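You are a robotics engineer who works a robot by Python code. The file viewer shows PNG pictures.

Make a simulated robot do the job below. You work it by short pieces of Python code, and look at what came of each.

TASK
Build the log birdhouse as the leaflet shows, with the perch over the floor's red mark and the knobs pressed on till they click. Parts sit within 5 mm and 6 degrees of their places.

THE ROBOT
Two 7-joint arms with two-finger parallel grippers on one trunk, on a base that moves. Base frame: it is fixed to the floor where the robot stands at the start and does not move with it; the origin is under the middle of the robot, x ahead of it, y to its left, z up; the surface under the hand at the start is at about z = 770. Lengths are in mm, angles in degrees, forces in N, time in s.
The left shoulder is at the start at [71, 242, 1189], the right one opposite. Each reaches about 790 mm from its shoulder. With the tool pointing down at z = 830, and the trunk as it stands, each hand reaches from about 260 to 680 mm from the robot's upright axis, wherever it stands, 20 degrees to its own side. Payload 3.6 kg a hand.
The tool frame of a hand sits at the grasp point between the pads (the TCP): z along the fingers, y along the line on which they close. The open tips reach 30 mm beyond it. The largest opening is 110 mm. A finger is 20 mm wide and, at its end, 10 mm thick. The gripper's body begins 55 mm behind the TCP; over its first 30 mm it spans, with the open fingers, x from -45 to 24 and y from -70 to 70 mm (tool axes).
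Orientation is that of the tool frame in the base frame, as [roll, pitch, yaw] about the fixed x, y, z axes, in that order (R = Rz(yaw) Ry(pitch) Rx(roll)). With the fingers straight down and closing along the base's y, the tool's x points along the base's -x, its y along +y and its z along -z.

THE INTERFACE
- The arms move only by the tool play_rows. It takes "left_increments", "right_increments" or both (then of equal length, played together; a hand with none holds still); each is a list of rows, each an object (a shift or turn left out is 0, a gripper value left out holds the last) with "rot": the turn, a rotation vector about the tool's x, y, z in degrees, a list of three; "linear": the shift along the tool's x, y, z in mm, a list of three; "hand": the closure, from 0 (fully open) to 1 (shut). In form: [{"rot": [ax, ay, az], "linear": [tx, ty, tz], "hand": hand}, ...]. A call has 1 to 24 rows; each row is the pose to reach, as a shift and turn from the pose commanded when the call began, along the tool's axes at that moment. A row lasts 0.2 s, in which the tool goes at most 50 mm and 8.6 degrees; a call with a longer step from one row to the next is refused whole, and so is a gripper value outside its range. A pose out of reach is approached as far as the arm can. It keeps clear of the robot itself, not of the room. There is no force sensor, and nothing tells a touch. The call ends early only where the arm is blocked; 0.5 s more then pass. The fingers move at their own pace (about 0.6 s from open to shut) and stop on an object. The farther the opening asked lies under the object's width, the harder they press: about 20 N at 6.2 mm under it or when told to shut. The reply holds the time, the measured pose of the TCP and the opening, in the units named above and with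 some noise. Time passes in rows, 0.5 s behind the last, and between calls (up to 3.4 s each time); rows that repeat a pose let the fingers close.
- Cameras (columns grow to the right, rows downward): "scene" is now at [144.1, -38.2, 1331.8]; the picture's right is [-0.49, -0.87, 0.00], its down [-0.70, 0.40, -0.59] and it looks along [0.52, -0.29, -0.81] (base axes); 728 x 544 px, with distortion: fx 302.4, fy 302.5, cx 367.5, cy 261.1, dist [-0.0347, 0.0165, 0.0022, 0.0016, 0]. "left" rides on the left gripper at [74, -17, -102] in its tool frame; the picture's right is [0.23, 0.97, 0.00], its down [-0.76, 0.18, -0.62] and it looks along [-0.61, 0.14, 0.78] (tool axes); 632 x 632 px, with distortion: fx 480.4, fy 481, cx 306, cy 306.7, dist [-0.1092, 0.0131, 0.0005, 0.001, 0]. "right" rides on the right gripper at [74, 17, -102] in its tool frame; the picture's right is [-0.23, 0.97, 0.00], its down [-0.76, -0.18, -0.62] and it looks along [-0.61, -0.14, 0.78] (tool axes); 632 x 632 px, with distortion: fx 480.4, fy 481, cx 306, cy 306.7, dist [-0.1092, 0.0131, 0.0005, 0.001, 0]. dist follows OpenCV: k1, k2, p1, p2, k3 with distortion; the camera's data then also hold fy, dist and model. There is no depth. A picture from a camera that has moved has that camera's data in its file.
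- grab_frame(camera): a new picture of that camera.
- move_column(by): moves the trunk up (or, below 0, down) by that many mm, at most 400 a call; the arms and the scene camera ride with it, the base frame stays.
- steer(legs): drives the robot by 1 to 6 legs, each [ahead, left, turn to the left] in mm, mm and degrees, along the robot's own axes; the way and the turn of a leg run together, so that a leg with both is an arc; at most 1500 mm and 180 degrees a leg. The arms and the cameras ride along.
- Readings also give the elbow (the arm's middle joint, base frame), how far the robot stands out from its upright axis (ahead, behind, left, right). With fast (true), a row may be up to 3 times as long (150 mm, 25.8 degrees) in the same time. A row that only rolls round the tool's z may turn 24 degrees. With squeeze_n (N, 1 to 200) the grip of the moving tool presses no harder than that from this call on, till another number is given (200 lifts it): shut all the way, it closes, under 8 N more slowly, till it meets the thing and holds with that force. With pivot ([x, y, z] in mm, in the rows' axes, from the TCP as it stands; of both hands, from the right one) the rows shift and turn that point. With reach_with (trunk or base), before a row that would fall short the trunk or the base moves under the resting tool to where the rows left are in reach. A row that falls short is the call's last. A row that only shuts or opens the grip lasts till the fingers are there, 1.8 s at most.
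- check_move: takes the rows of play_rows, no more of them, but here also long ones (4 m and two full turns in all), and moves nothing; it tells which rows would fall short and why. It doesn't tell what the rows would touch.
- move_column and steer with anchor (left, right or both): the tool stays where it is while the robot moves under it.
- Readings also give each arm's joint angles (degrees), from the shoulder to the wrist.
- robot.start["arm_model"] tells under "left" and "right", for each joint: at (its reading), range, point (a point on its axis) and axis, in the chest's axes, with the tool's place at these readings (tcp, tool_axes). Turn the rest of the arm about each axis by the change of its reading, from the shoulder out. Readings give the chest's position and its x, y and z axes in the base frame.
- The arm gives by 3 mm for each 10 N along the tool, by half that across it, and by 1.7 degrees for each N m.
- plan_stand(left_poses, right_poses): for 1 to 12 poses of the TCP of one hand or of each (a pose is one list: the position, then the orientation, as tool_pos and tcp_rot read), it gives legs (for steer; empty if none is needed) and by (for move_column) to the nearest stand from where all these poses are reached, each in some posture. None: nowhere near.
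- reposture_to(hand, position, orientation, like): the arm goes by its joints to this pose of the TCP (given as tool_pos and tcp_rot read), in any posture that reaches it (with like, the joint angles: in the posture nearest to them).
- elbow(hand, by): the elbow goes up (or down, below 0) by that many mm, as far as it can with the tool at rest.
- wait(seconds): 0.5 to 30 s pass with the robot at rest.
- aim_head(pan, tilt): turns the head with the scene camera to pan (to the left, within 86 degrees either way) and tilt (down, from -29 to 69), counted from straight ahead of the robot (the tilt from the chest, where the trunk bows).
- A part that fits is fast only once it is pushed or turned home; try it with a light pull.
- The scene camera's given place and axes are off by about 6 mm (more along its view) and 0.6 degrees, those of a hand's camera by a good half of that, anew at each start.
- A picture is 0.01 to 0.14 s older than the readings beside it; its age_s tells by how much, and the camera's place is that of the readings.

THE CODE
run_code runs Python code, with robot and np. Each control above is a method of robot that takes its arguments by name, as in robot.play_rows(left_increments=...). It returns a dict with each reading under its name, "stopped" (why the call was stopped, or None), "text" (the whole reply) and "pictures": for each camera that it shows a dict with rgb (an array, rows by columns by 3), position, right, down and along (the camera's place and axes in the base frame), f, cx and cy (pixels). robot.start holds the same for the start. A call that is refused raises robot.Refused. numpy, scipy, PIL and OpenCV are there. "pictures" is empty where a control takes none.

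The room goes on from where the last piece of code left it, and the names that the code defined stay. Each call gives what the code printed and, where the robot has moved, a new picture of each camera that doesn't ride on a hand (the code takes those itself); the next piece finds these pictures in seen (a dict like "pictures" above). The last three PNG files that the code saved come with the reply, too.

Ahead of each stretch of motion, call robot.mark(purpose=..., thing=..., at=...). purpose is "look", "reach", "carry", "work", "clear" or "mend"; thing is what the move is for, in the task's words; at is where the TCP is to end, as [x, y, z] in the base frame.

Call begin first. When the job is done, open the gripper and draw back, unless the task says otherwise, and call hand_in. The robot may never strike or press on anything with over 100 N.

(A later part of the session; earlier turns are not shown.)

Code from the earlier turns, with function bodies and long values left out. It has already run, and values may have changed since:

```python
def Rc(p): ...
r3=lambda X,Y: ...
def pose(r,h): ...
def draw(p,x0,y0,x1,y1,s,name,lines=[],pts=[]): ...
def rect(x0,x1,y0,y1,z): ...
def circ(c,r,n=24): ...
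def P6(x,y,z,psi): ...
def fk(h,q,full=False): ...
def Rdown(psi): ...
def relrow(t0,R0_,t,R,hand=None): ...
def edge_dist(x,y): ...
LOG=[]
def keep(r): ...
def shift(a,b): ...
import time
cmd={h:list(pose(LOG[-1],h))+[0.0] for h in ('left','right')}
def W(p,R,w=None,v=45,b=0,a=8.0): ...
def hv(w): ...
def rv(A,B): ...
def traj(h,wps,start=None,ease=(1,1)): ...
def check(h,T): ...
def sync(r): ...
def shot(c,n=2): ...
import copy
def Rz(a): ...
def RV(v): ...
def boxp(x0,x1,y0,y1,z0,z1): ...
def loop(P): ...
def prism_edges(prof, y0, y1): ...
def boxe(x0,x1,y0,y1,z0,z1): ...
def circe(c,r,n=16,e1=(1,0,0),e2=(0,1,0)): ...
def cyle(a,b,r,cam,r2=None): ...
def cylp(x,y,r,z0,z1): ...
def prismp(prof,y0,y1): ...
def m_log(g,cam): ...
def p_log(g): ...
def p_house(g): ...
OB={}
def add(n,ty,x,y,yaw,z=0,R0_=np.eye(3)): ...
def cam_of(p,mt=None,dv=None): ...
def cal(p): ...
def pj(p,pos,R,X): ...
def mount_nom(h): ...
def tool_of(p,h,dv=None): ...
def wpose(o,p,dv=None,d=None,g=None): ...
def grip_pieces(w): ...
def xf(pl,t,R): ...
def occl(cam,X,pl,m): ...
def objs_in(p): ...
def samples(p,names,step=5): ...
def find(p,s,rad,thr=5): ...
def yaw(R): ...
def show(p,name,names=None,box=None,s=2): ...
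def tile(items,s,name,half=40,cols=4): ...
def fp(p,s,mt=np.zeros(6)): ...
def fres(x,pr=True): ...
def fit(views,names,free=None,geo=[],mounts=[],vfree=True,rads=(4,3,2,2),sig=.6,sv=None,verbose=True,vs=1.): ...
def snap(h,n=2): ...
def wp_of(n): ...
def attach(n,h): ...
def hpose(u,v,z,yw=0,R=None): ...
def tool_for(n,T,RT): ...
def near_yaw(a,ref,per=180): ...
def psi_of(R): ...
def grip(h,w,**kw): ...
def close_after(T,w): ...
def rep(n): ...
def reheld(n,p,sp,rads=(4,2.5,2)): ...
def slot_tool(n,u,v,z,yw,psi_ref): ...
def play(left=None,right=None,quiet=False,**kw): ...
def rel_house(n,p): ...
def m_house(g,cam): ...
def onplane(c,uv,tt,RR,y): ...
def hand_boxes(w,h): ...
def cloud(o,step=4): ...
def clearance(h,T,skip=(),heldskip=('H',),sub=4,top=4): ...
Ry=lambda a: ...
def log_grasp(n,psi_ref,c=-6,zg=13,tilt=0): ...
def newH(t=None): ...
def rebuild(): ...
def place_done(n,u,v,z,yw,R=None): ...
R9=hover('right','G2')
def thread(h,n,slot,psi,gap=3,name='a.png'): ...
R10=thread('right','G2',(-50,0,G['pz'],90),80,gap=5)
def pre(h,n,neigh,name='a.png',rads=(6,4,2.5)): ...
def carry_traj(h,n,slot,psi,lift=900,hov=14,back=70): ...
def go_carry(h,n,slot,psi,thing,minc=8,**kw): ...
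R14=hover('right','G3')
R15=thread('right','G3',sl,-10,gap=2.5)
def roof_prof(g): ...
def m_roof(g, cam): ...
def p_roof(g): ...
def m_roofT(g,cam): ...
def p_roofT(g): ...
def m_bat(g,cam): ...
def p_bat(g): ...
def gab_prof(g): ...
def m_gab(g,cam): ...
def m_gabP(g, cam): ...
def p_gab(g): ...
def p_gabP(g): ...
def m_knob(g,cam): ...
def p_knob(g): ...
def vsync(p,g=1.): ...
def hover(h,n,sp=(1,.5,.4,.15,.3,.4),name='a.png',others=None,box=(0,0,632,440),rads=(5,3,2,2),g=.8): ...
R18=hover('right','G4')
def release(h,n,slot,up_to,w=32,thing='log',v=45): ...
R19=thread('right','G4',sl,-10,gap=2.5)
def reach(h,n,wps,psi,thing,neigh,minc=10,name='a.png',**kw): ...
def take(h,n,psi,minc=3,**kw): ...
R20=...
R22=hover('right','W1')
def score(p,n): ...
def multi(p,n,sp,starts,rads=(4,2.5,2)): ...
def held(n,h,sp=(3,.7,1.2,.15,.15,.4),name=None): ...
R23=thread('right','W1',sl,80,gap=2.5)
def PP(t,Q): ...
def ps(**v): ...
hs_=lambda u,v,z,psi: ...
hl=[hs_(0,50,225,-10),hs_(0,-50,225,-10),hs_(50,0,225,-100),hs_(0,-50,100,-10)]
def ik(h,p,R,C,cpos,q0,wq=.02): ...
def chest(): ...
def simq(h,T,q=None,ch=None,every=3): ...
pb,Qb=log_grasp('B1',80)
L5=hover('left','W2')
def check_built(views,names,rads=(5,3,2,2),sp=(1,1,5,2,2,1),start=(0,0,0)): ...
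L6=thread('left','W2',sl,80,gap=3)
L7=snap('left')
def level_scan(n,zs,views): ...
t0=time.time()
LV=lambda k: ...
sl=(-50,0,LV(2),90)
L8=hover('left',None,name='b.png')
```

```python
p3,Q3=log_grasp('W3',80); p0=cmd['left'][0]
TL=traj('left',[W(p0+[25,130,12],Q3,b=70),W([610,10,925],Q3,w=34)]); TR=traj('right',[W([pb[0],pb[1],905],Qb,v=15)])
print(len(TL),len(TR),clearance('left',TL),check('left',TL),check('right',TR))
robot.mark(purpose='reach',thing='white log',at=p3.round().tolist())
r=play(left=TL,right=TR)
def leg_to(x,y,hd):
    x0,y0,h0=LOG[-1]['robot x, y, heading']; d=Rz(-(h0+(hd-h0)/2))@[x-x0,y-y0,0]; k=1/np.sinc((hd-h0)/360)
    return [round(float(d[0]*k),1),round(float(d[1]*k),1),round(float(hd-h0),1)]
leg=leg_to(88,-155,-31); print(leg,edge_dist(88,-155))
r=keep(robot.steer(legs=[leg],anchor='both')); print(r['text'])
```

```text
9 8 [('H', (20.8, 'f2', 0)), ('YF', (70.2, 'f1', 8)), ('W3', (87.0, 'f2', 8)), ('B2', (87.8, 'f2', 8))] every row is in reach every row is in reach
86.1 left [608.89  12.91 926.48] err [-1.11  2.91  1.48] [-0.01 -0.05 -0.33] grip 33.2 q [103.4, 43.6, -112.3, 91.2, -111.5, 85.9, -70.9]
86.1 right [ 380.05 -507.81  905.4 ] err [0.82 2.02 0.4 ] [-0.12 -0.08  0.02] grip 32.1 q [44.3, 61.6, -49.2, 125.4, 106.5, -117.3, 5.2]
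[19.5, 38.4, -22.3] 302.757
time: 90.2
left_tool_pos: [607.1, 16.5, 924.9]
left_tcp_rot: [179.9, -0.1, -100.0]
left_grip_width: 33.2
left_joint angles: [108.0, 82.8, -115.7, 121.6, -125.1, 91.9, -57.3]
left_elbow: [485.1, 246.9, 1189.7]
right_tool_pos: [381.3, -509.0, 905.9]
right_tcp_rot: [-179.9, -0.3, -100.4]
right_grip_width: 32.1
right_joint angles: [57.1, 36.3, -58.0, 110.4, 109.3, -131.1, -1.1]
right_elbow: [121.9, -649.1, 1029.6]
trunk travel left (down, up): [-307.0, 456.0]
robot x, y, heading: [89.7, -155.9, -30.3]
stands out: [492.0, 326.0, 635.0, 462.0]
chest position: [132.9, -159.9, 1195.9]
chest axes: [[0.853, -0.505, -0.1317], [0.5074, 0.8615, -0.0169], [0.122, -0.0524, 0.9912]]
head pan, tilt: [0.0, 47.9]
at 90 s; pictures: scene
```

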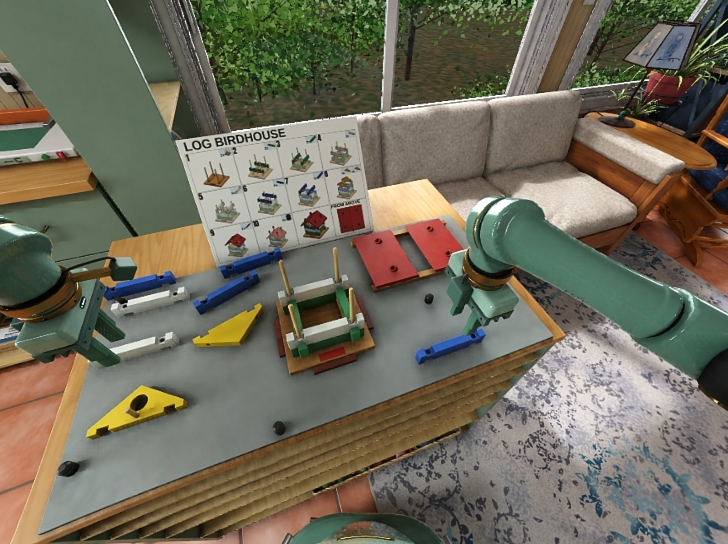

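```python
def resync(names=None):
    out={}
    for h in('left','right'):
        p=snap(h); oth=[k for k,o in OB.items() if not o['frame']] if names is None else names
        try: fit([p],oth,free=[],rads=(8,5,3,2),verbose=2,vs=2)
        except Exception as e: print(h,'nofit',e)
        vsync(p); out[h]=p; print(h,cmd[h][0])
    return out
RS=resync(); show(RS['left'],'a.png',box=(0,0,632,440),s=2)
for n in('W3','W4','B3','B4'):
    p,Q=log_grasp(n,80); print(n,check('left',[(p+[0,0,55],Q,0),(p,Q,0)]))
far=[PP(*log_grasp(n,80)) for n in('B4','W4','B3')]
print(ps(left_poses=far[1:]+hl),ps(left_poses=far))
```

```text
n 319 med|r| 0.28 in 0.88
left 90.2 [-0.13 -2.   -0.16 -0.13  0.06 -0.1 ] [0.52 0.47 0.25 0.12 0.11 0.05]
left [607.86  14.52 925.44]
n 284 med|r| 0.41 in 0.73
right 90.2 [ 0.74  0.88  0.66 -0.02  0.05  0.05] [0.3  0.41 0.36 0.11 0.09 0.05]
right [ 381.77 -508.57  905.66]
W3 every row is in reach
W4 every row is in reach
B3 every row is in reach
B4 left hand would fall short: row 2 (row 2: the arm is stretched; short by 9.0 mm and 0.0 degrees; the last pose is in reach with the trunk moved by -100.0 mm; with reach_with the robot looks for a place from which the rows are in reach)
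([], -300.0, (90, -156, -30), 301) ([], -300.0, (90, -156, -30), 301)
at 90 s; pictures: scene, a.png
```

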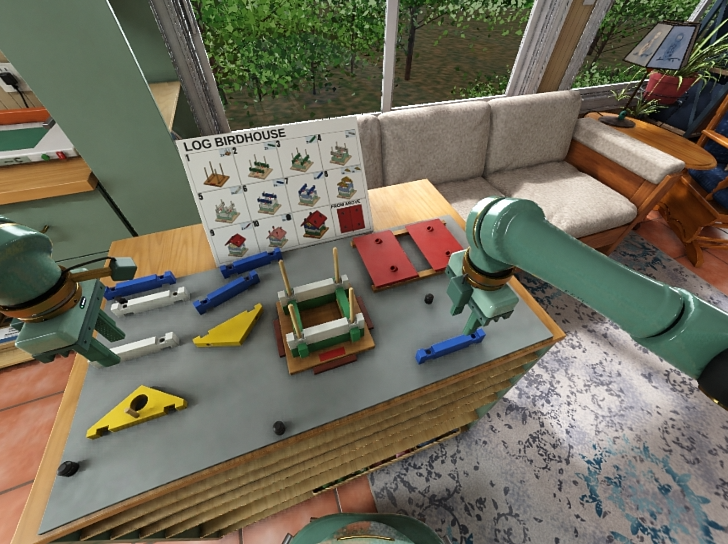

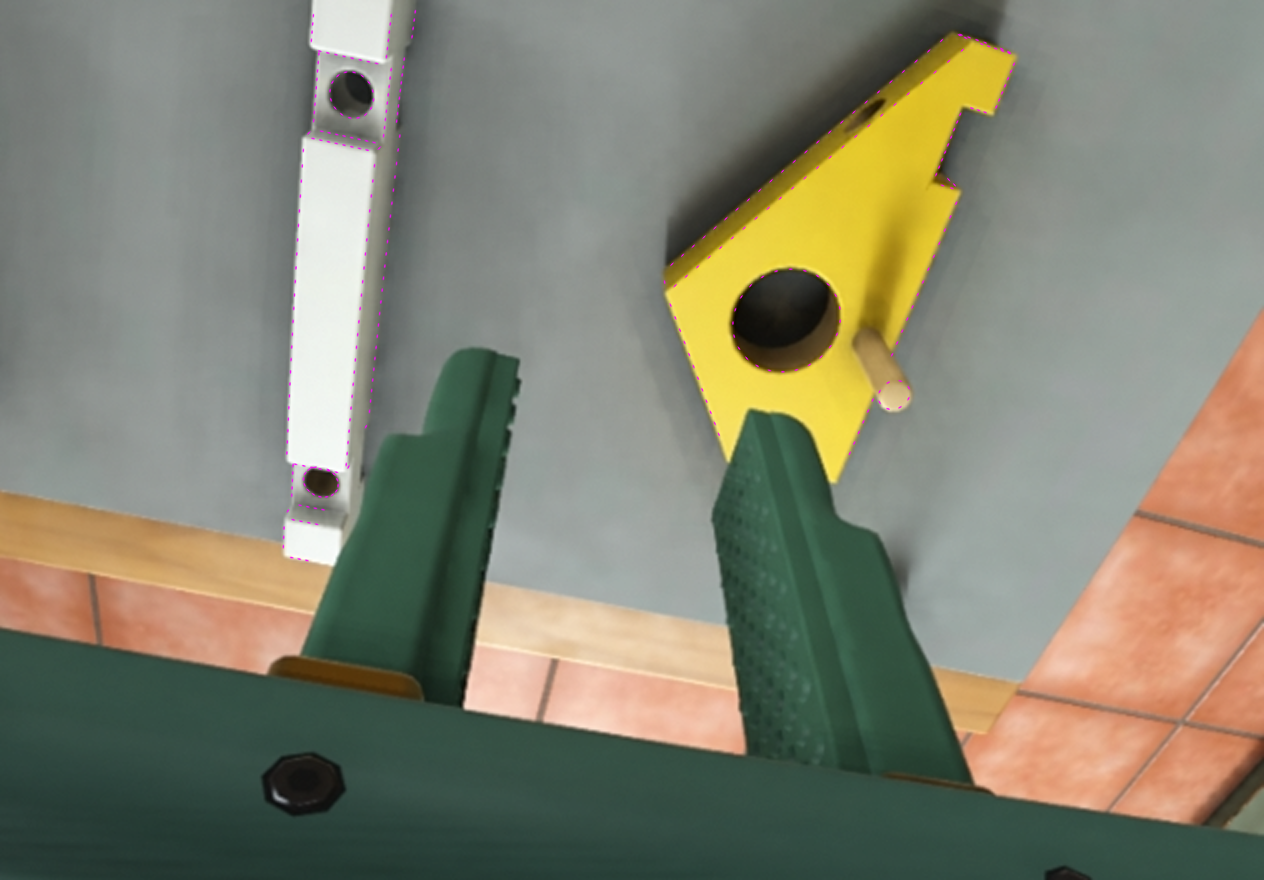

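```python
r=keep(robot.move_column(by=-120,anchor='both')); print(r['text'])
RS=resync()
OB['W3']=copy.deepcopy(OB['W3']); RS['left']['objs']=dict(OB); fit([RS['left']],['W3','YF','K3'],free=['W3'],rads=(3,2),verbose=2); vsync(RS['left']); print(OB['W3']['t'],yaw(OB['W3']['R']))
p,Q=log_grasp('W3',80)
T=traj('left',[W(p+[0,0,50],Q,w=34,b=25),W(p+[0,0,22],Q,v=28),W(p,Q,v=20)]); print(len(T),check('left',T),clearance('left',T))
```

```text
time: 92.6
left_tool_pos: [607.0, 16.5, 925.1]
left_tcp_rot: [179.9, -0.1, -100.1]
left_grip_width: 33.2
left_joint angles: [123.5, 92.1, -97.4, 131.6, -126.8, 123.5, -72.6]
left_elbow: [483.5, 254.3, 1070.5]
right_tool_pos: [380.8, -509.8, 905.7]
right_tcp_rot: [-179.9, -0.4, -100.5]
right_grip_width: 32.1
right_joint angles: [86.1, 42.8, -64.0, 124.2, 137.6, -137.5, 19.7]
right_elbow: [171.0, -708.0, 1000.1]
trunk travel left (down, up): [-187.0, 576.0]
robot x, y, heading: [89.7, -155.9, -30.3]
stands out: [491.0, 326.0, 639.0, 489.0]
chest position: [172.1, -184.7, 1077.0]
chest axes: [[0.8307, -0.4942, -0.2562], [0.5074, 0.8616, -0.0169], [0.2291, -0.1159, 0.9665]]
head pan, tilt: [0.0, 47.9]
n 317 med|r| 0.27 in 0.87
left 92.6 [-0.36 -0.82  0.03 -0.03  0.06 -0.12] [0.52 0.48 0.25 0.12 0.12 0.05]
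left [607.19  15.49 926.05]
n 285 med|r| 0.39 in 0.77
right 92.6 [ 0.38  1.24  0.34 -0.01  0.05 -0.01] [0.3  0.42 0.35 0.12 0.08 0.05]
right [ 380.83 -509.21  906.24]
n 318 med|r| 0.18 in 0.92
left 92.6 [-0.48 -0.53 -0.51 -0.04  0.05  0.01] [0.32 0.3  0.33 0.07 0.07 0.07]
[675.94  33.24   0.  ] 79.82962504011356
6 every row is in reach [('W3', (9.0, 'f4', 5)), ('table', (13.0, '', 5)), ('YF', (46.7, 'f3', 3)), ('W4', (67.8, 'body', 5))]
at 93 s; pictures: scene
```

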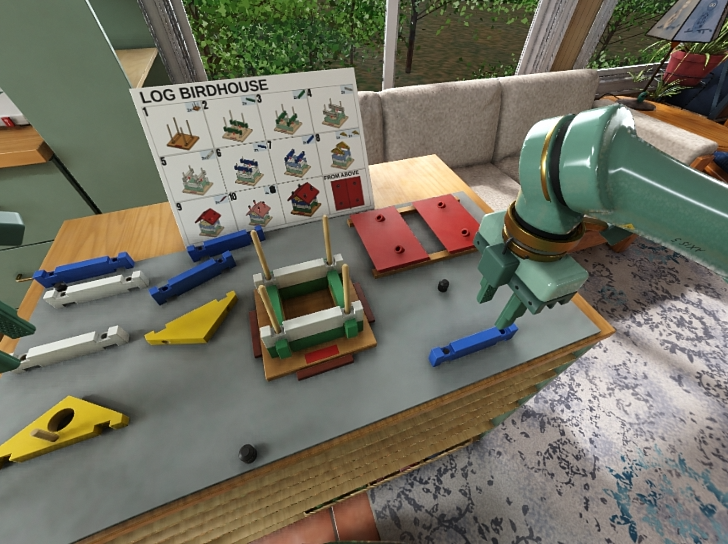

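```python
r=play(left=close_after(T,6))
L9=held('W3','left',name='b.png')
sl=(0,-50,LV(3),0)
for psi in(-10,170):
    Tt=carry_traj('left','W3',sl,psi,lift=930,back=150); t,Q=slot_tool('W3',0,-50,LV(3),0,psi); print(psi,len(Tt),check('left',Tt+[(t,Q,0)]),clearance('left',Tt,heldskip=())); simq('left',Tt,every=30)
```

```text
95.4 left [676.2   28.18 821.67] err [1.33 0.84 0.84] [ 0.06 -0.    0.18] grip 14.9 q [110.6, 87.2, -106.2, 115.8, -124.7, 97.0, -70.0]
scores [0.76, 0.71, 0.7, 0.57, 0.57, 0.55, 0.54]
W3 in hand [-5.73 -0.32 41.49] [ 179.92   -0.03 -179.88] sd [0.17 0.11 0.5  0.13 0.15 0.09]
-10 18 every row is in reach [('H', (14.0, '*W30', 17)), ('table', (17.8, '', 0)), ('YB', (31.8, '*W30', 0)), ('B2', (45.7, '*W33', 1))]
17 [ 540. -357.  999.] [ 122.   18.  -90.   94. -113.  117. -122.] 0.0 elbow [ 598.  -75. 1157.]
170 18 every row is in reach [('H', (14.0, '*W30', 17)), ('table', (17.8, '', 0)), ('YB', (31.8, '*W30', 0)), ('B2', (44.6, '*W30', 2))]
17 [ 551. -360.  999.] [ 113.   17.  -79.   92. -130.  131.   48.] 0.0 elbow [ 605.  -85. 1114.]
at 95 s; pictures: scene, b.png
```

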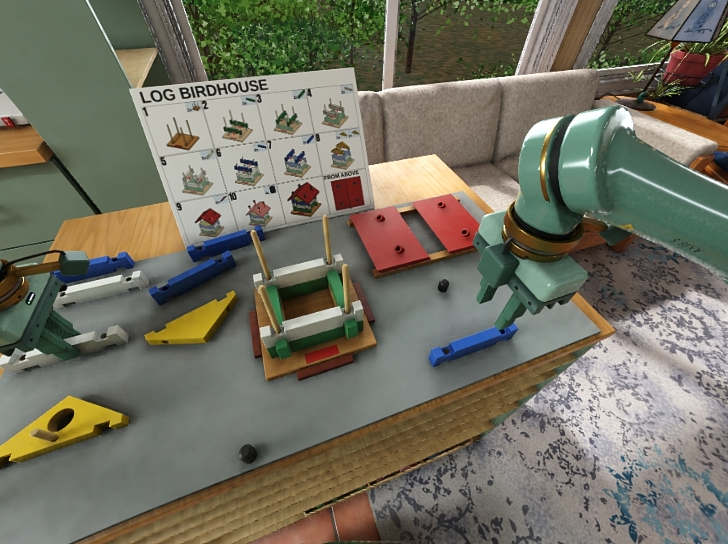

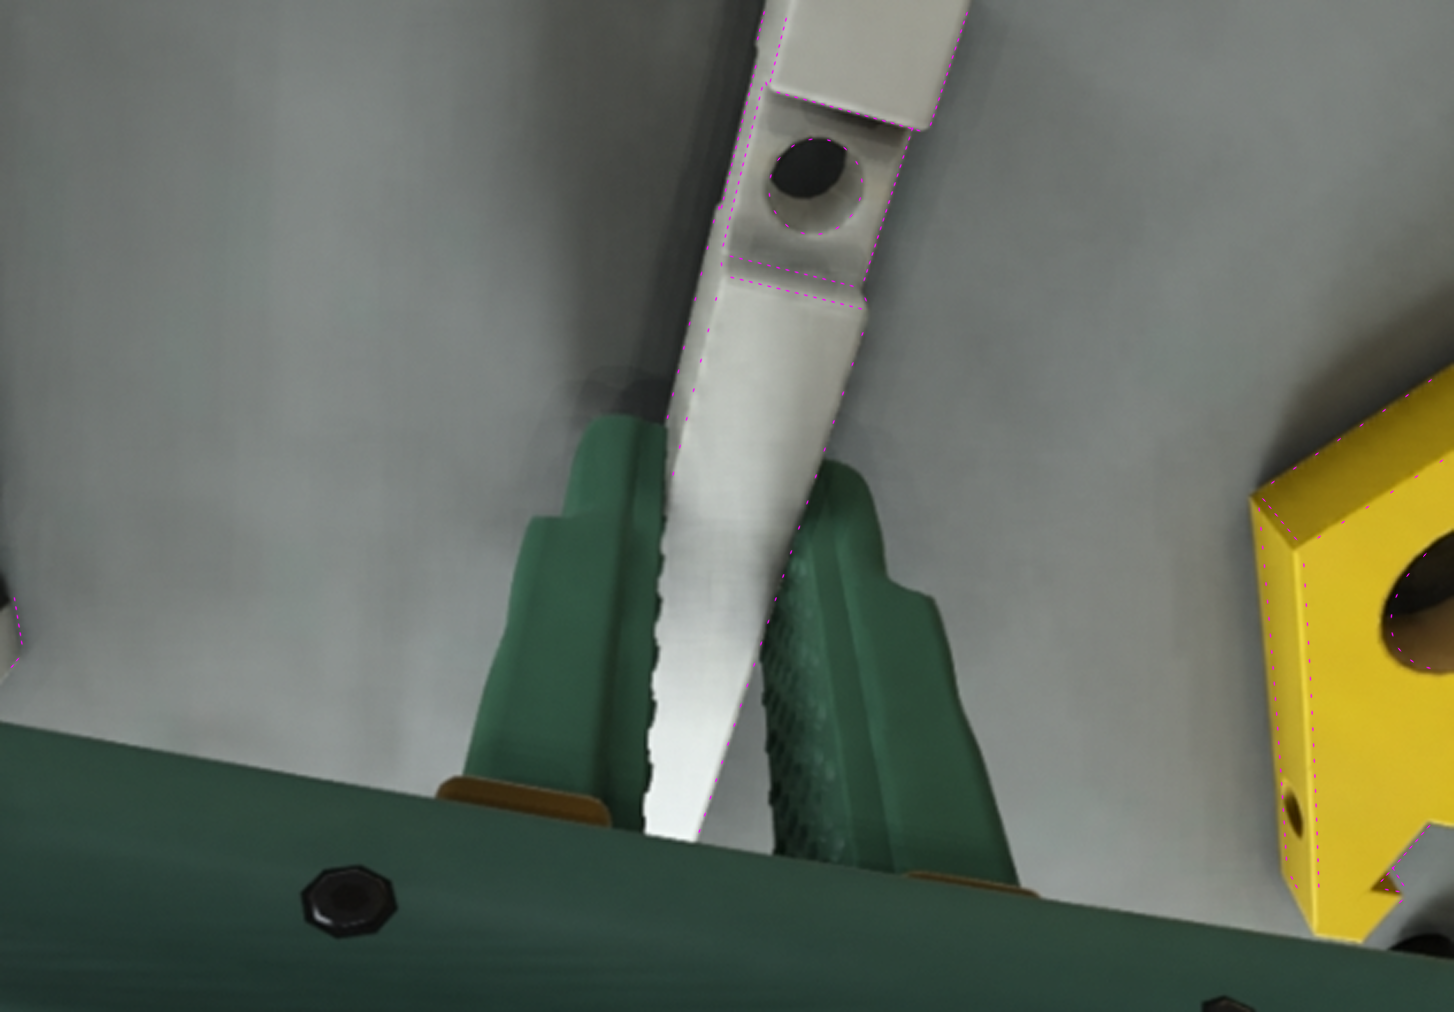

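```python
go_carry('left','W3',sl,-10,'white log',lift=930,back=150)
L10=hover('left','W3')
```

```text
18 every row is in reach [('H', (14.0, '*W30', 17)), ('table', (17.8, '', 0)), ('YB', (31.8, '*W30', 0)), ('B2', (45.7, '*W33', 1))]
99.5 left [ 541.87 -355.44  998.5 ] err [ 1.82  1.45 -0.62] [-0.08 -0.33  0.19] grip 14.9 q [122.8, 18.2, -90.9, 94.7, -111.7, 115.7, -121.8]
n 415 med|r| 0.28 in 0.84
left 99.5 [-0.68  0.84 -0.41  0.08  0.15  0.  ] [0.46 0.47 0.35 0.06 0.06 0.06]
n 147 med|r| 0.25 in 0.86
W3 in hand [-5.63 -0.28 41.38] [ 179.84   -0.11 -179.97] sd [0.17 0.09 0.3  0.12 0.26 0.09]
rel [  0.26 -47.65 178.69] [-0.06 -0.09  0.4 ]
H [ 555.31 -308.86    0.  ] -10.88
at 99 s; pictures: scene, a.png
```

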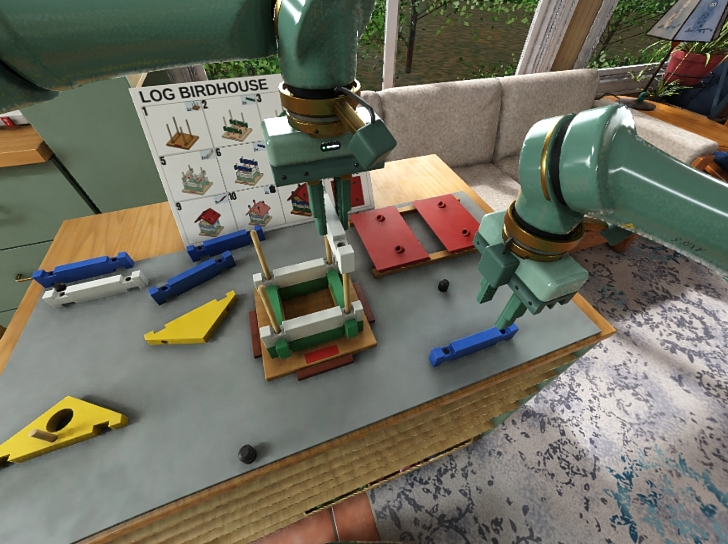

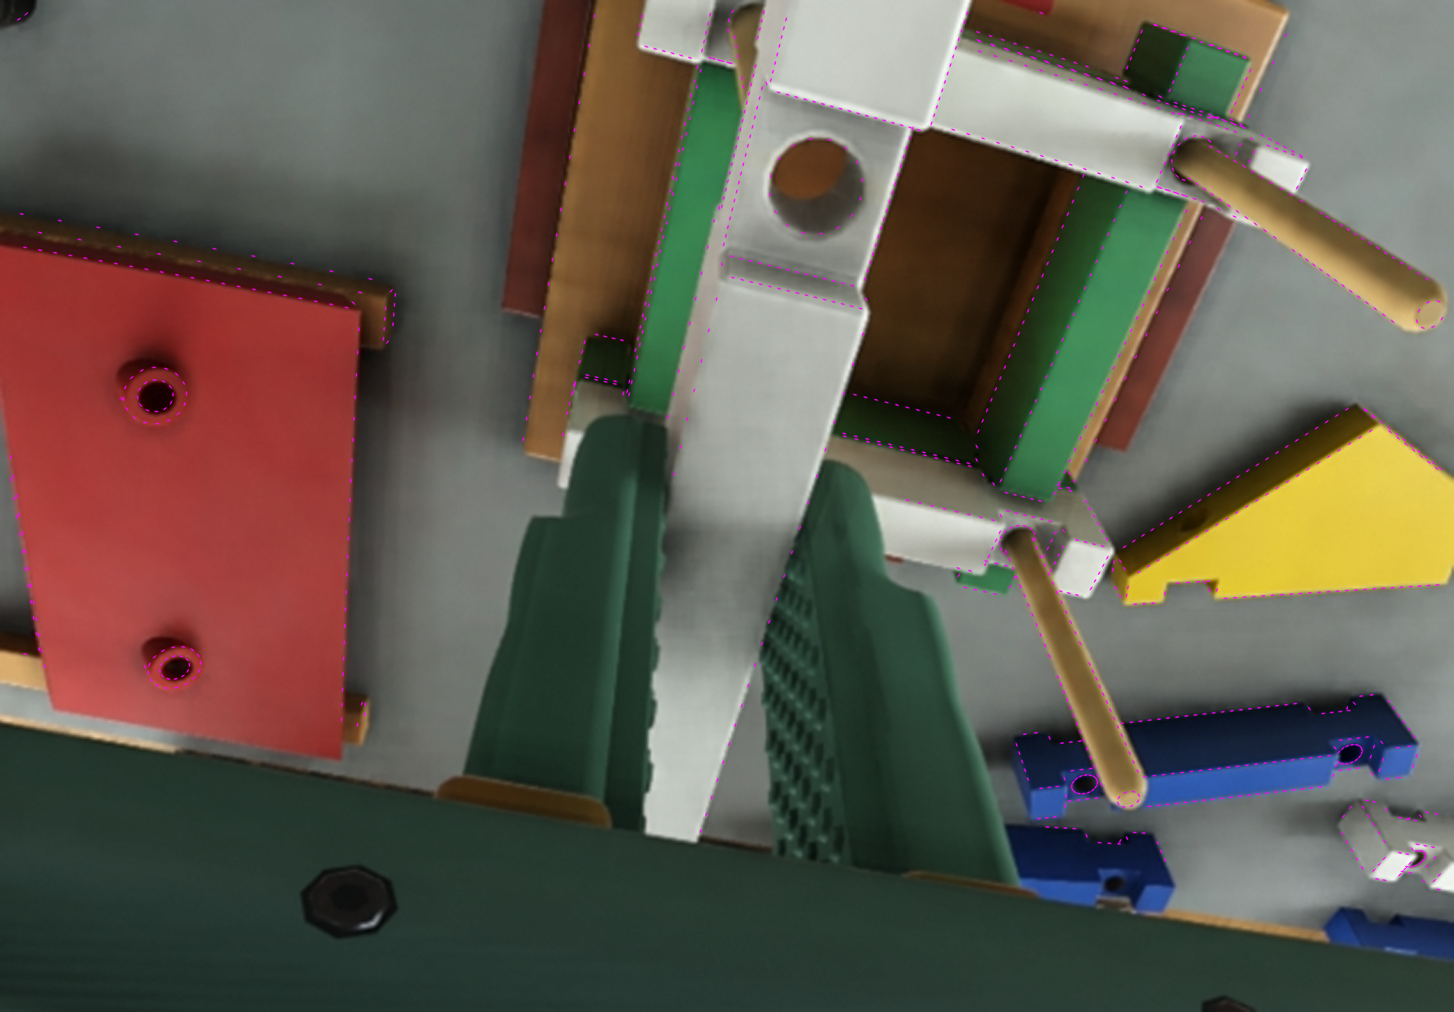

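```python
L11=thread('left','W3',sl,-10,gap=3,name='b.png')
r=release('left','W3',sl,990,thing='white log')
p,Q=log_grasp('W4',80); p0=cmd['left'][0]
L12=reach('left','W4',[W(p0+[90,190,15],Rdown(45),b=90),W(p+[0,0,55],Q,w=32)],80,'white log',['B4','K4x'])
```

```text
100.9 left [ 540.3  -358.67  959.39] err [ 0.01 -1.94  0.38] [ 0.09 -0.06 -0.1 ] grip 14.9 q [118.5, 18.3, -92.3, 96.7, -113.7, 111.8, -118.7]
n 295 med|r| 0.24 in 0.86
left 100.9 [-0.62  1.14 -0.52  0.09  0.17  0.04] [0.48 0.47 0.42 0.06 0.06 0.07]
n 142 med|r| 0.23 in 0.84
W3 in hand [-5.61 -0.3  41.53] [179.69  -0.21 179.96] sd [0.34 0.12 0.54 0.19 0.58 0.14]
rel [ -1.44 -50.83 139.28] [ 0.02  0.23 -0.47]
H [ 555.46 -308.69    0.  ] -10.4
moved in hand 0.16 0.18 offset [-1.42 -0.81 -0.37]
[('W1', (1.1, '*W33', 3)), ('W2', (1.1, '*W33', 3))]
102.1 left [ 539.85 -356.59  886.21] err [-0.99  0.09  4.  ] [-0.27 -0.39 -0.04] grip 14.9 q [110.5, 18.8, -95.8, 99.4, -118.9, 104.3, -112.6]
104.5 left [ 540.54 -356.13  991.88] err [-0.3   0.56  1.88] [ 0.02  0.01 -0.08] grip 31.8 q [121.4, 18.2, -91.1, 94.9, -112.3, 114.9, -121.1]
14 every row is in reach [('H', (22.8, 'f2', 1)), ('W4', (37.8, 'f2', 13)), ('B4', (37.8, 'f2', 13)), ('K4', (51.3, 'f2', 13))]
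108.5 left [784.72 -12.9  876.09] err [ 1.13 -2.9   0.26] [-0.07 -0.23 -0.07] grip 31.8 q [109.7, 69.2, -96.6, 87.9, -123.2, 106.9, -85.7]
n 392 med|r| 0.3 in 0.85
left 108.5 [-1.44 -0.56 -1.3  -0.01  0.06 -0.06] [0.35 0.3  0.33 0.1  0.1  0.08]
W4 [784.83  -4.     0.  ] 79.62 moved [0.13 0.1  0.  ]
at 109 s; pictures: scene, b.png, a.png
```

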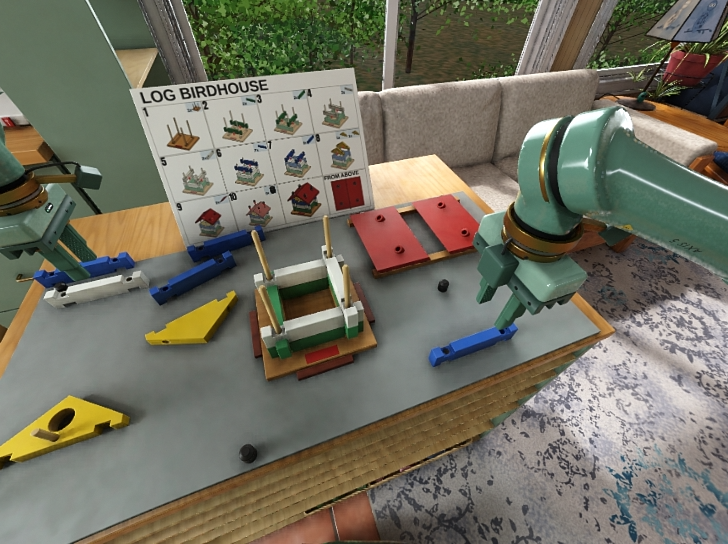

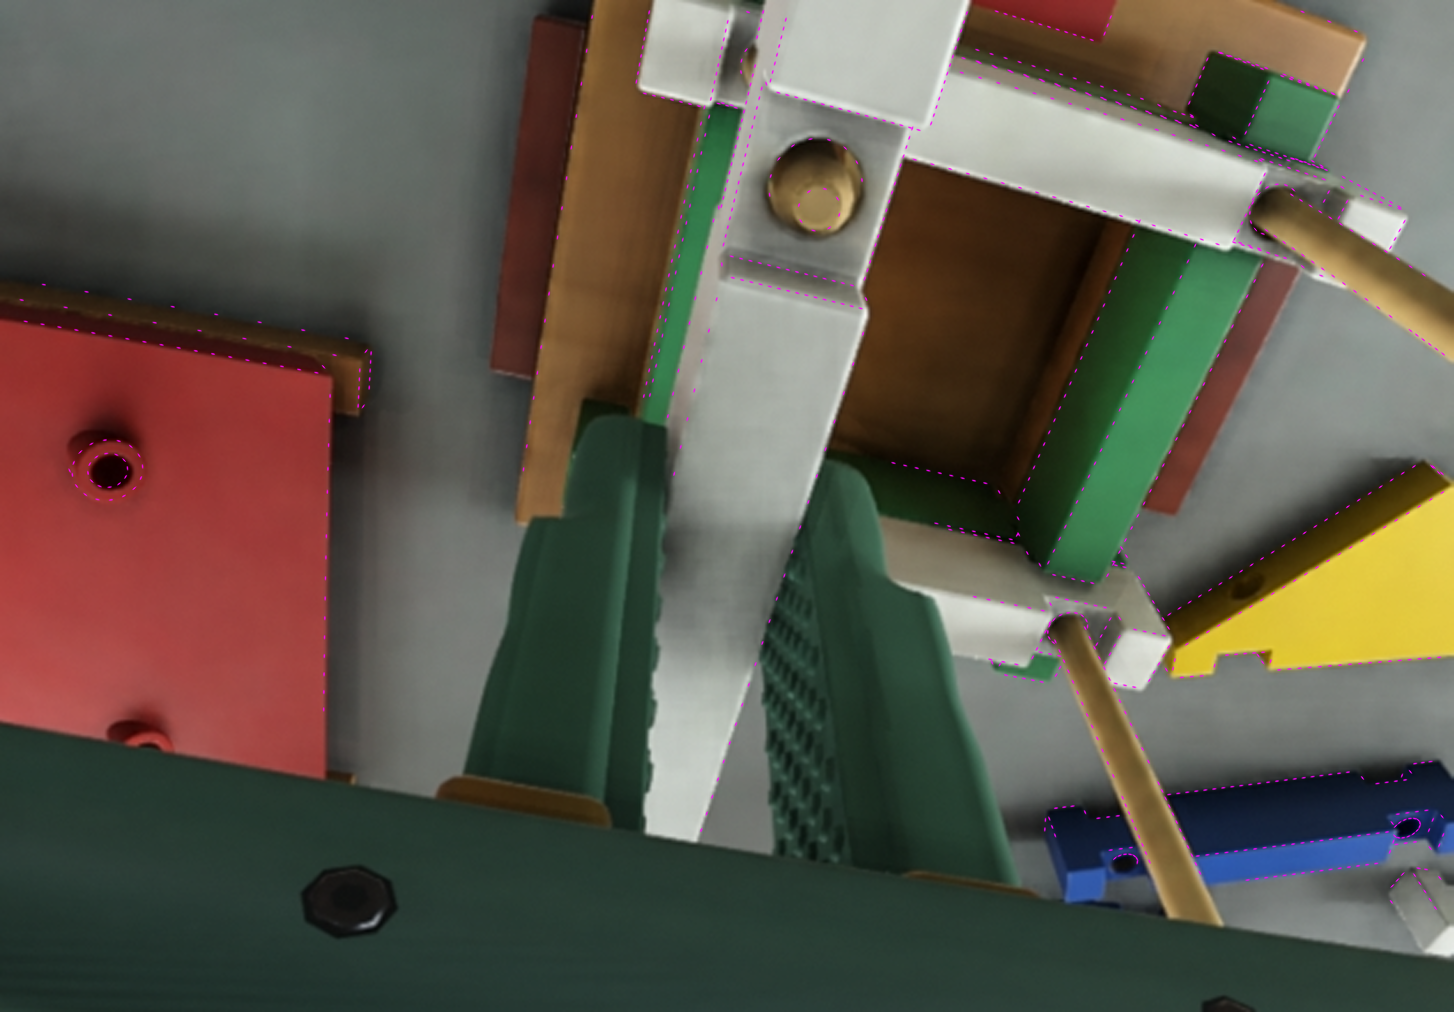

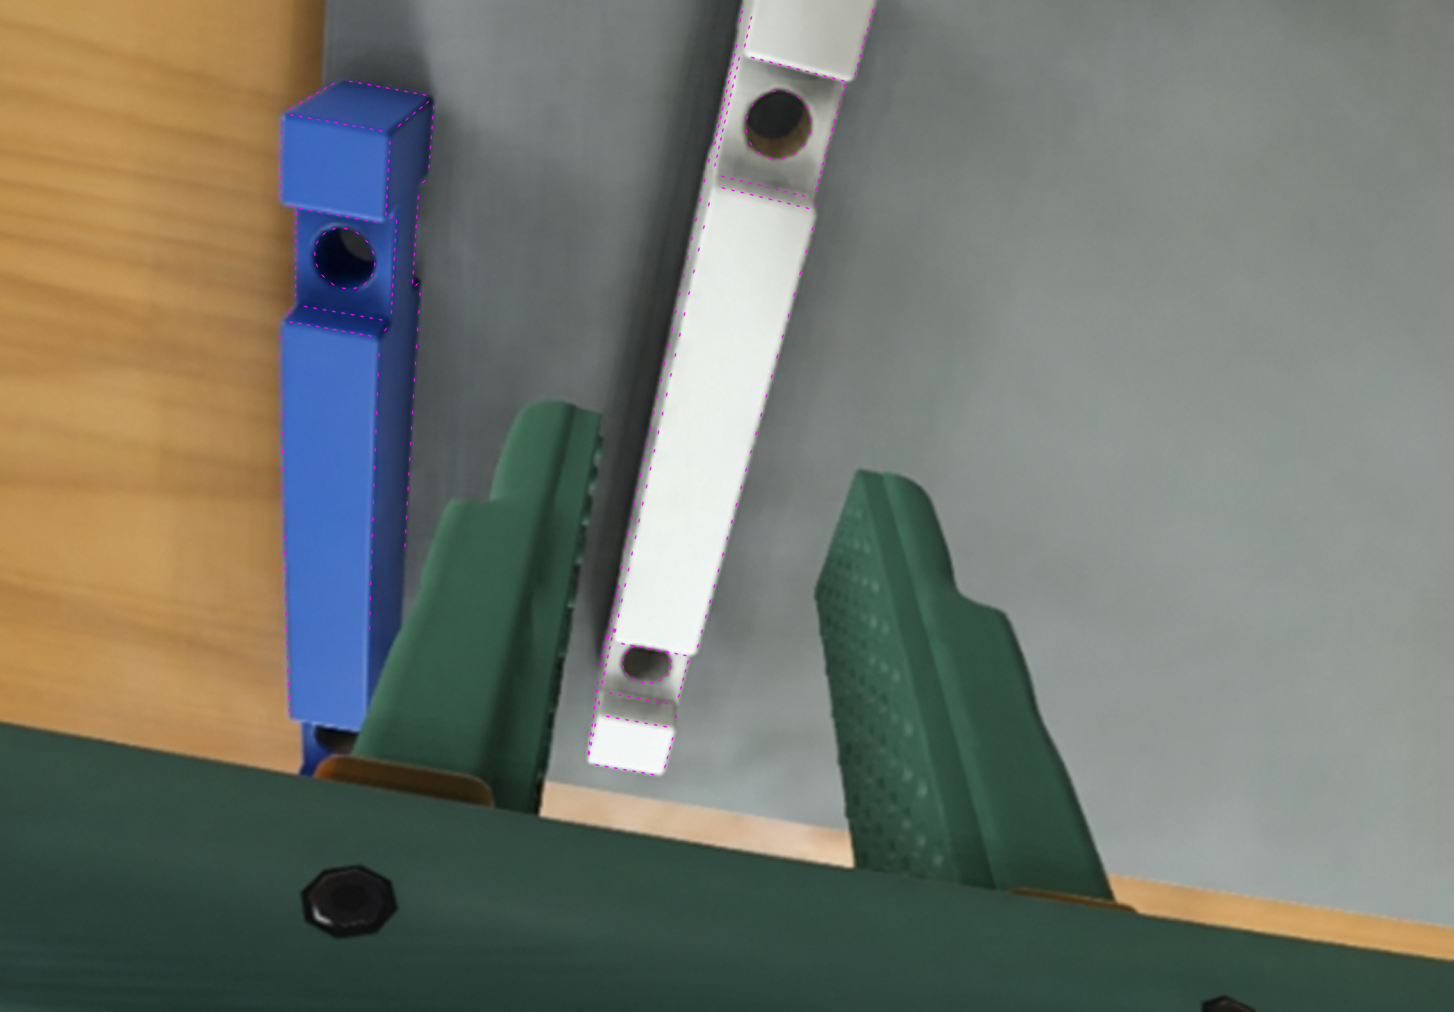

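```python
L13=take('left','W4',80)
sl=(0,50,LV(3),0)
go_carry('left','W4',sl,-10,'white log',lift=930,back=110)
L14=hover('left','W4')
S9=snap('scene',3); fit([S9],['H','B1','B2','B3','B4','YF','YB','RA','RB'],free=[],rads=(4,3,2,2),verbose=2)
vs=check_built([L14,S9],['W3','W2','W1'])
show(S9,'b.png',box=(230,220,400,390),s=6)
```

```text
4 [  0.5    3.57 -53.95] [('W4', (8.0, 'f4', 3)), ('table', (13.0, '', 3)), ('B4', (22.7, 'f4', 2)), ('K4', (49.5, 'f4', 3))]
110.2 left [783.9   -8.88 821.52] err [0.16 1.02 0.68] [0.01 0.04 0.19] grip 14.7 q [102.3, 69.0, -96.4, 86.7, -121.1, 97.8, -81.7]
scores [0.78, 0.69, 0.62, 0.58, 0.57, 0.55, 0.55]
W4 in hand [-5.98 -0.37 42.22] [ 179.92   -0.03 -179.94] sd [0.17 0.11 0.5  0.13 0.15 0.09]
17 every row is in reach [('K4', (3.2, '*W41', 0)), ('H', (14.0, '*W42', 16)), ('table', (17.8, '', 0)), ('B4', (31.2, 'f4', 0))]
114.1 left [ 560.73 -255.84 1001.6 ] err [2.09 2.29 1.75] [-0.05 -0.03  0.07] grip 14.7 q [123.0, 36.5, -89.2, 111.5, -112.4, 118.7, -124.1]
n 253 med|r| 0.2 in 0.91
left 114.1 [-1.43 -0.19 -0.75  0.04  0.1   0.01] [0.46 0.5  0.44 0.07 0.08 0.08]
n 152 med|r| 0.24 in 0.83
W4 in hand [-5.92 -0.32 42.14] [179.83  -0.1  179.97] sd [0.18 0.1  0.3  0.13 0.26 0.1 ]
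rel [ -0.09  53.23 180.73] [-0.11  0.13  0.36]
H [ 555.16 -309.62    0.  ] -10.6
n 769 med|r| 0.22 in 0.89
scene 114.1 [-0.09 -0.26 -0.18 -0.01  0.    0.01] [0.53 0.63 0.58 0.06 0.06 0.05]
W3 [ -0.1  -49.71  58.4 ] [ 1.07 -0.22  0.4 ] sd [0.56 0.47 1.16 0.38 0.76 0.27]
W2 [-49.94   0.53  43.8 ] [ 0.24  0.45 89.6 ] sd [0.66 0.61 1.27 1.2  1.19 0.48]
W1 [49.81  0.47 43.53] [ 0.83 -0.6  89.68] sd [0.43 0.56 1.18 0.89 0.49 0.45]
at 114 s; pictures: scene, a.png, b.png
```

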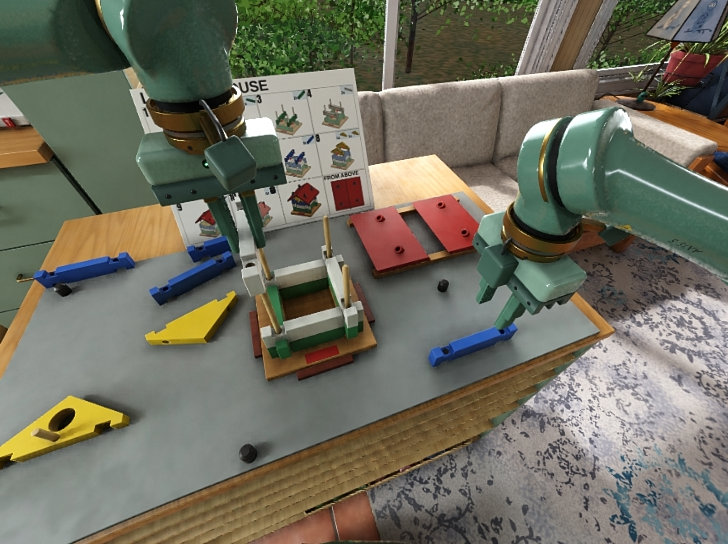

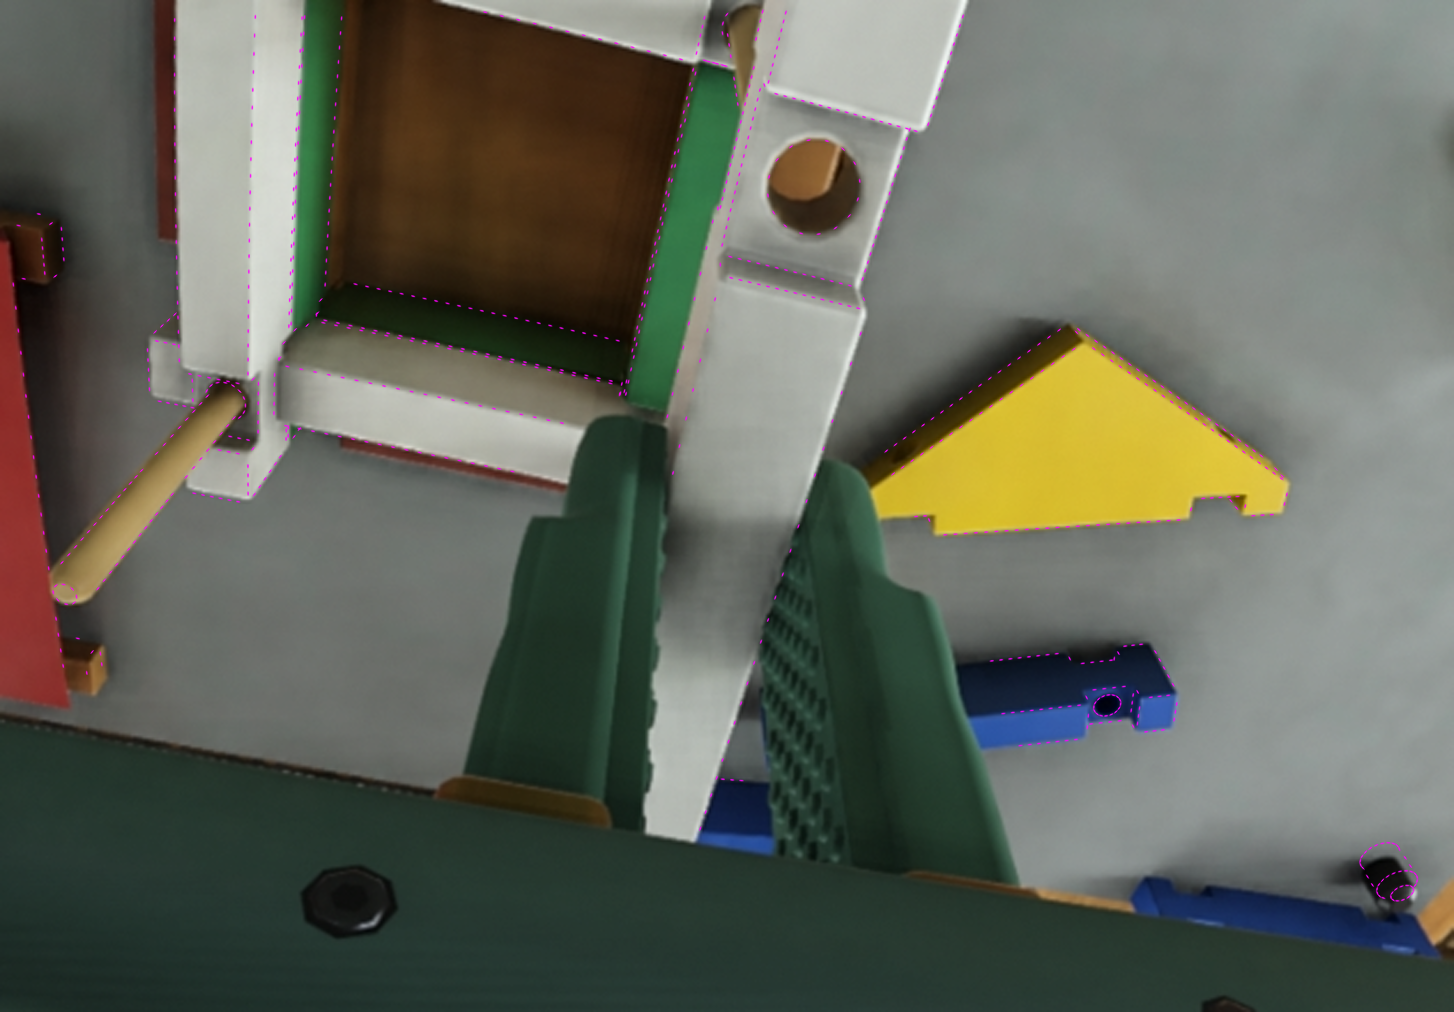

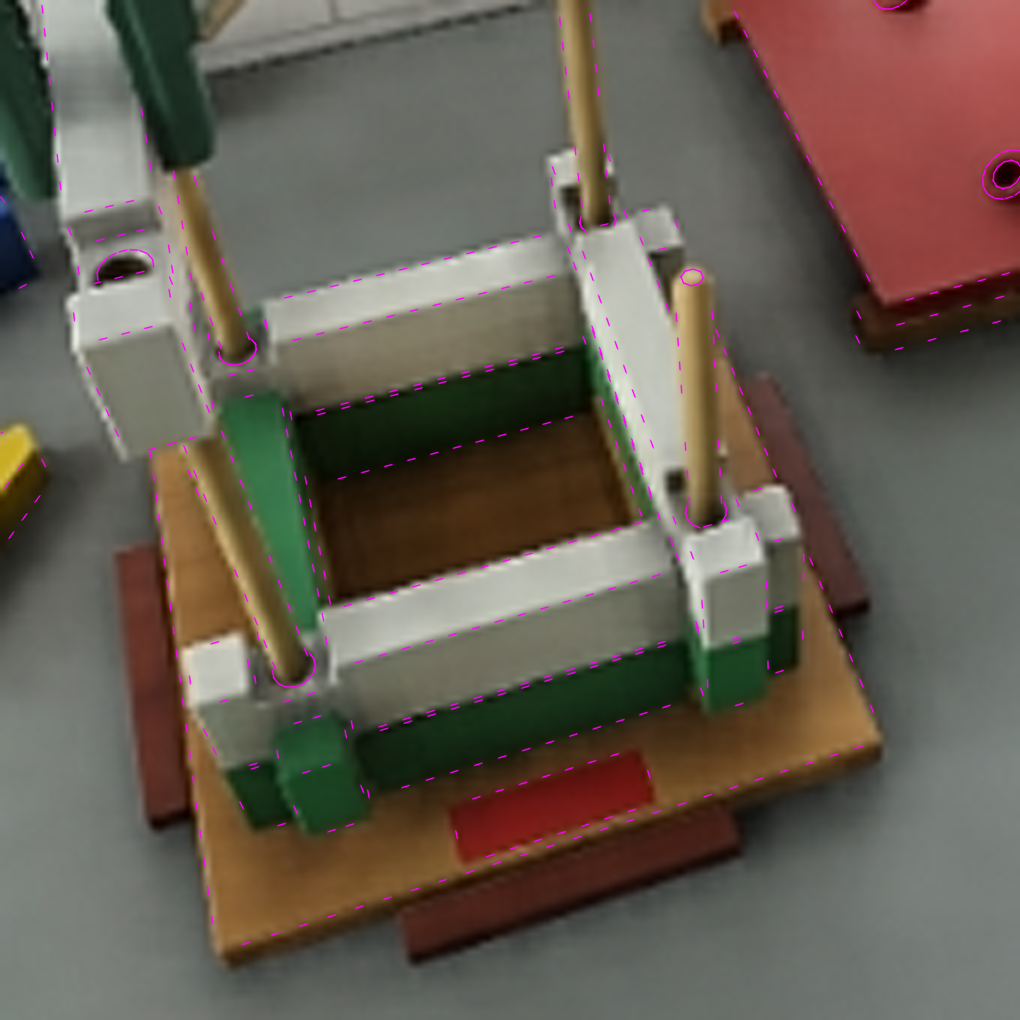

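```python
L15=thread('left','W4',sl,-10,gap=2.5,name='b.png')
r=release('left','W4',sl,990,thing='white log')
OB['K4']=copy.deepcopy(OB['K4']); OB['K4']['t'][0]+=7
for q in (L14,S9): q['objs']['K4']=OB['K4']
fit([L14,S9],['K4'],vfree=False,rads=(5,3,2)); print(OB['K4']['t'])
p,Q=log_grasp('B2',100); p0=cmd['left'][0]
L16=reach('left','B2',[W(p0+[110,60,12],Rdown(60),b=60),W(p+[0,0,55],Q,w=32)],100,'blue log',['B3x','YB','B4'])
```

```text
115.4 left [ 560.62 -258.5   962.34] err [2.11 0.68 2.57] [-0.2   0.01 -0.04] grip 14.7 q [118.1, 36.8, -90.7, 113.7, -115.2, 114.3, -120.9]
n 246 med|r| 0.2 in 0.85
left 115.4 [-1.67 -0.26 -1.19 -0.03  0.16  0.  ] [0.41 0.47 0.55 0.08 0.08 0.08]
n 151 med|r| 0.2 in 0.79
W4 in hand [-5.85 -0.34 42.3 ] [179.69  -0.27 179.94] sd [0.34 0.12 0.5  0.19 0.56 0.13]
rel [ -0.05  50.05 140.8 ] [-0.4   0.31  0.21]
H [ 554.98 -309.46    0.  ] -10.81
moved in hand 0.17 0.23 offset [0.01 0.08 1.16]
[('W1', (1.1, '*W43', 3)), ('W2', (1.1, '*W43', 3))]
116.6 left [ 557.73 -258.88  882.84] err [-0.78  0.15  0.37] [ 0.05 -0.27  0.08] grip 14.7 q [109.3, 37.3, -94.9, 116.3, -121.9, 106.4, -115.2]
118.3 left [ 560.94 -259.99  987.92] err [ 2.42 -0.96 -2.08] [ 0.11 -0.11  0.06] grip 31.9 q [122.1, 36.2, -90.6, 112.0, -112.6, 116.6, -123.1]
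n 75 med|r| 0.36 in 0.81
[825.    58.49   0.  ]
15 every row is in reach [('H', (18.7, 'f2', 2)), ('B2', (37.8, 'f2', 14)), ('B3', (37.8, 'f2', 14)), ('YB', (52.0, 'f1', 14))]
121.8 left [ 733.44 -161.8   877.86] err [2.14 0.08 2.03] [ 0.31  0.16 -0.01] grip 31.9 q [104.1, 52.2, -88.0, 93.1, -128.0, 112.4, -44.6]
n 342 med|r| 0.33 in 0.75
left 121.8 [-1.14 -0.42 -0.38 -0.12  0.06 -0.17] [0.39 0.38 0.31 0.1  0.09 0.06]
B2 [ 730.15 -156.2     0.  ] 101.27 moved [-0.01 -0.21  0.  ]
at 122 s; pictures: scene, b.png, a.png
```

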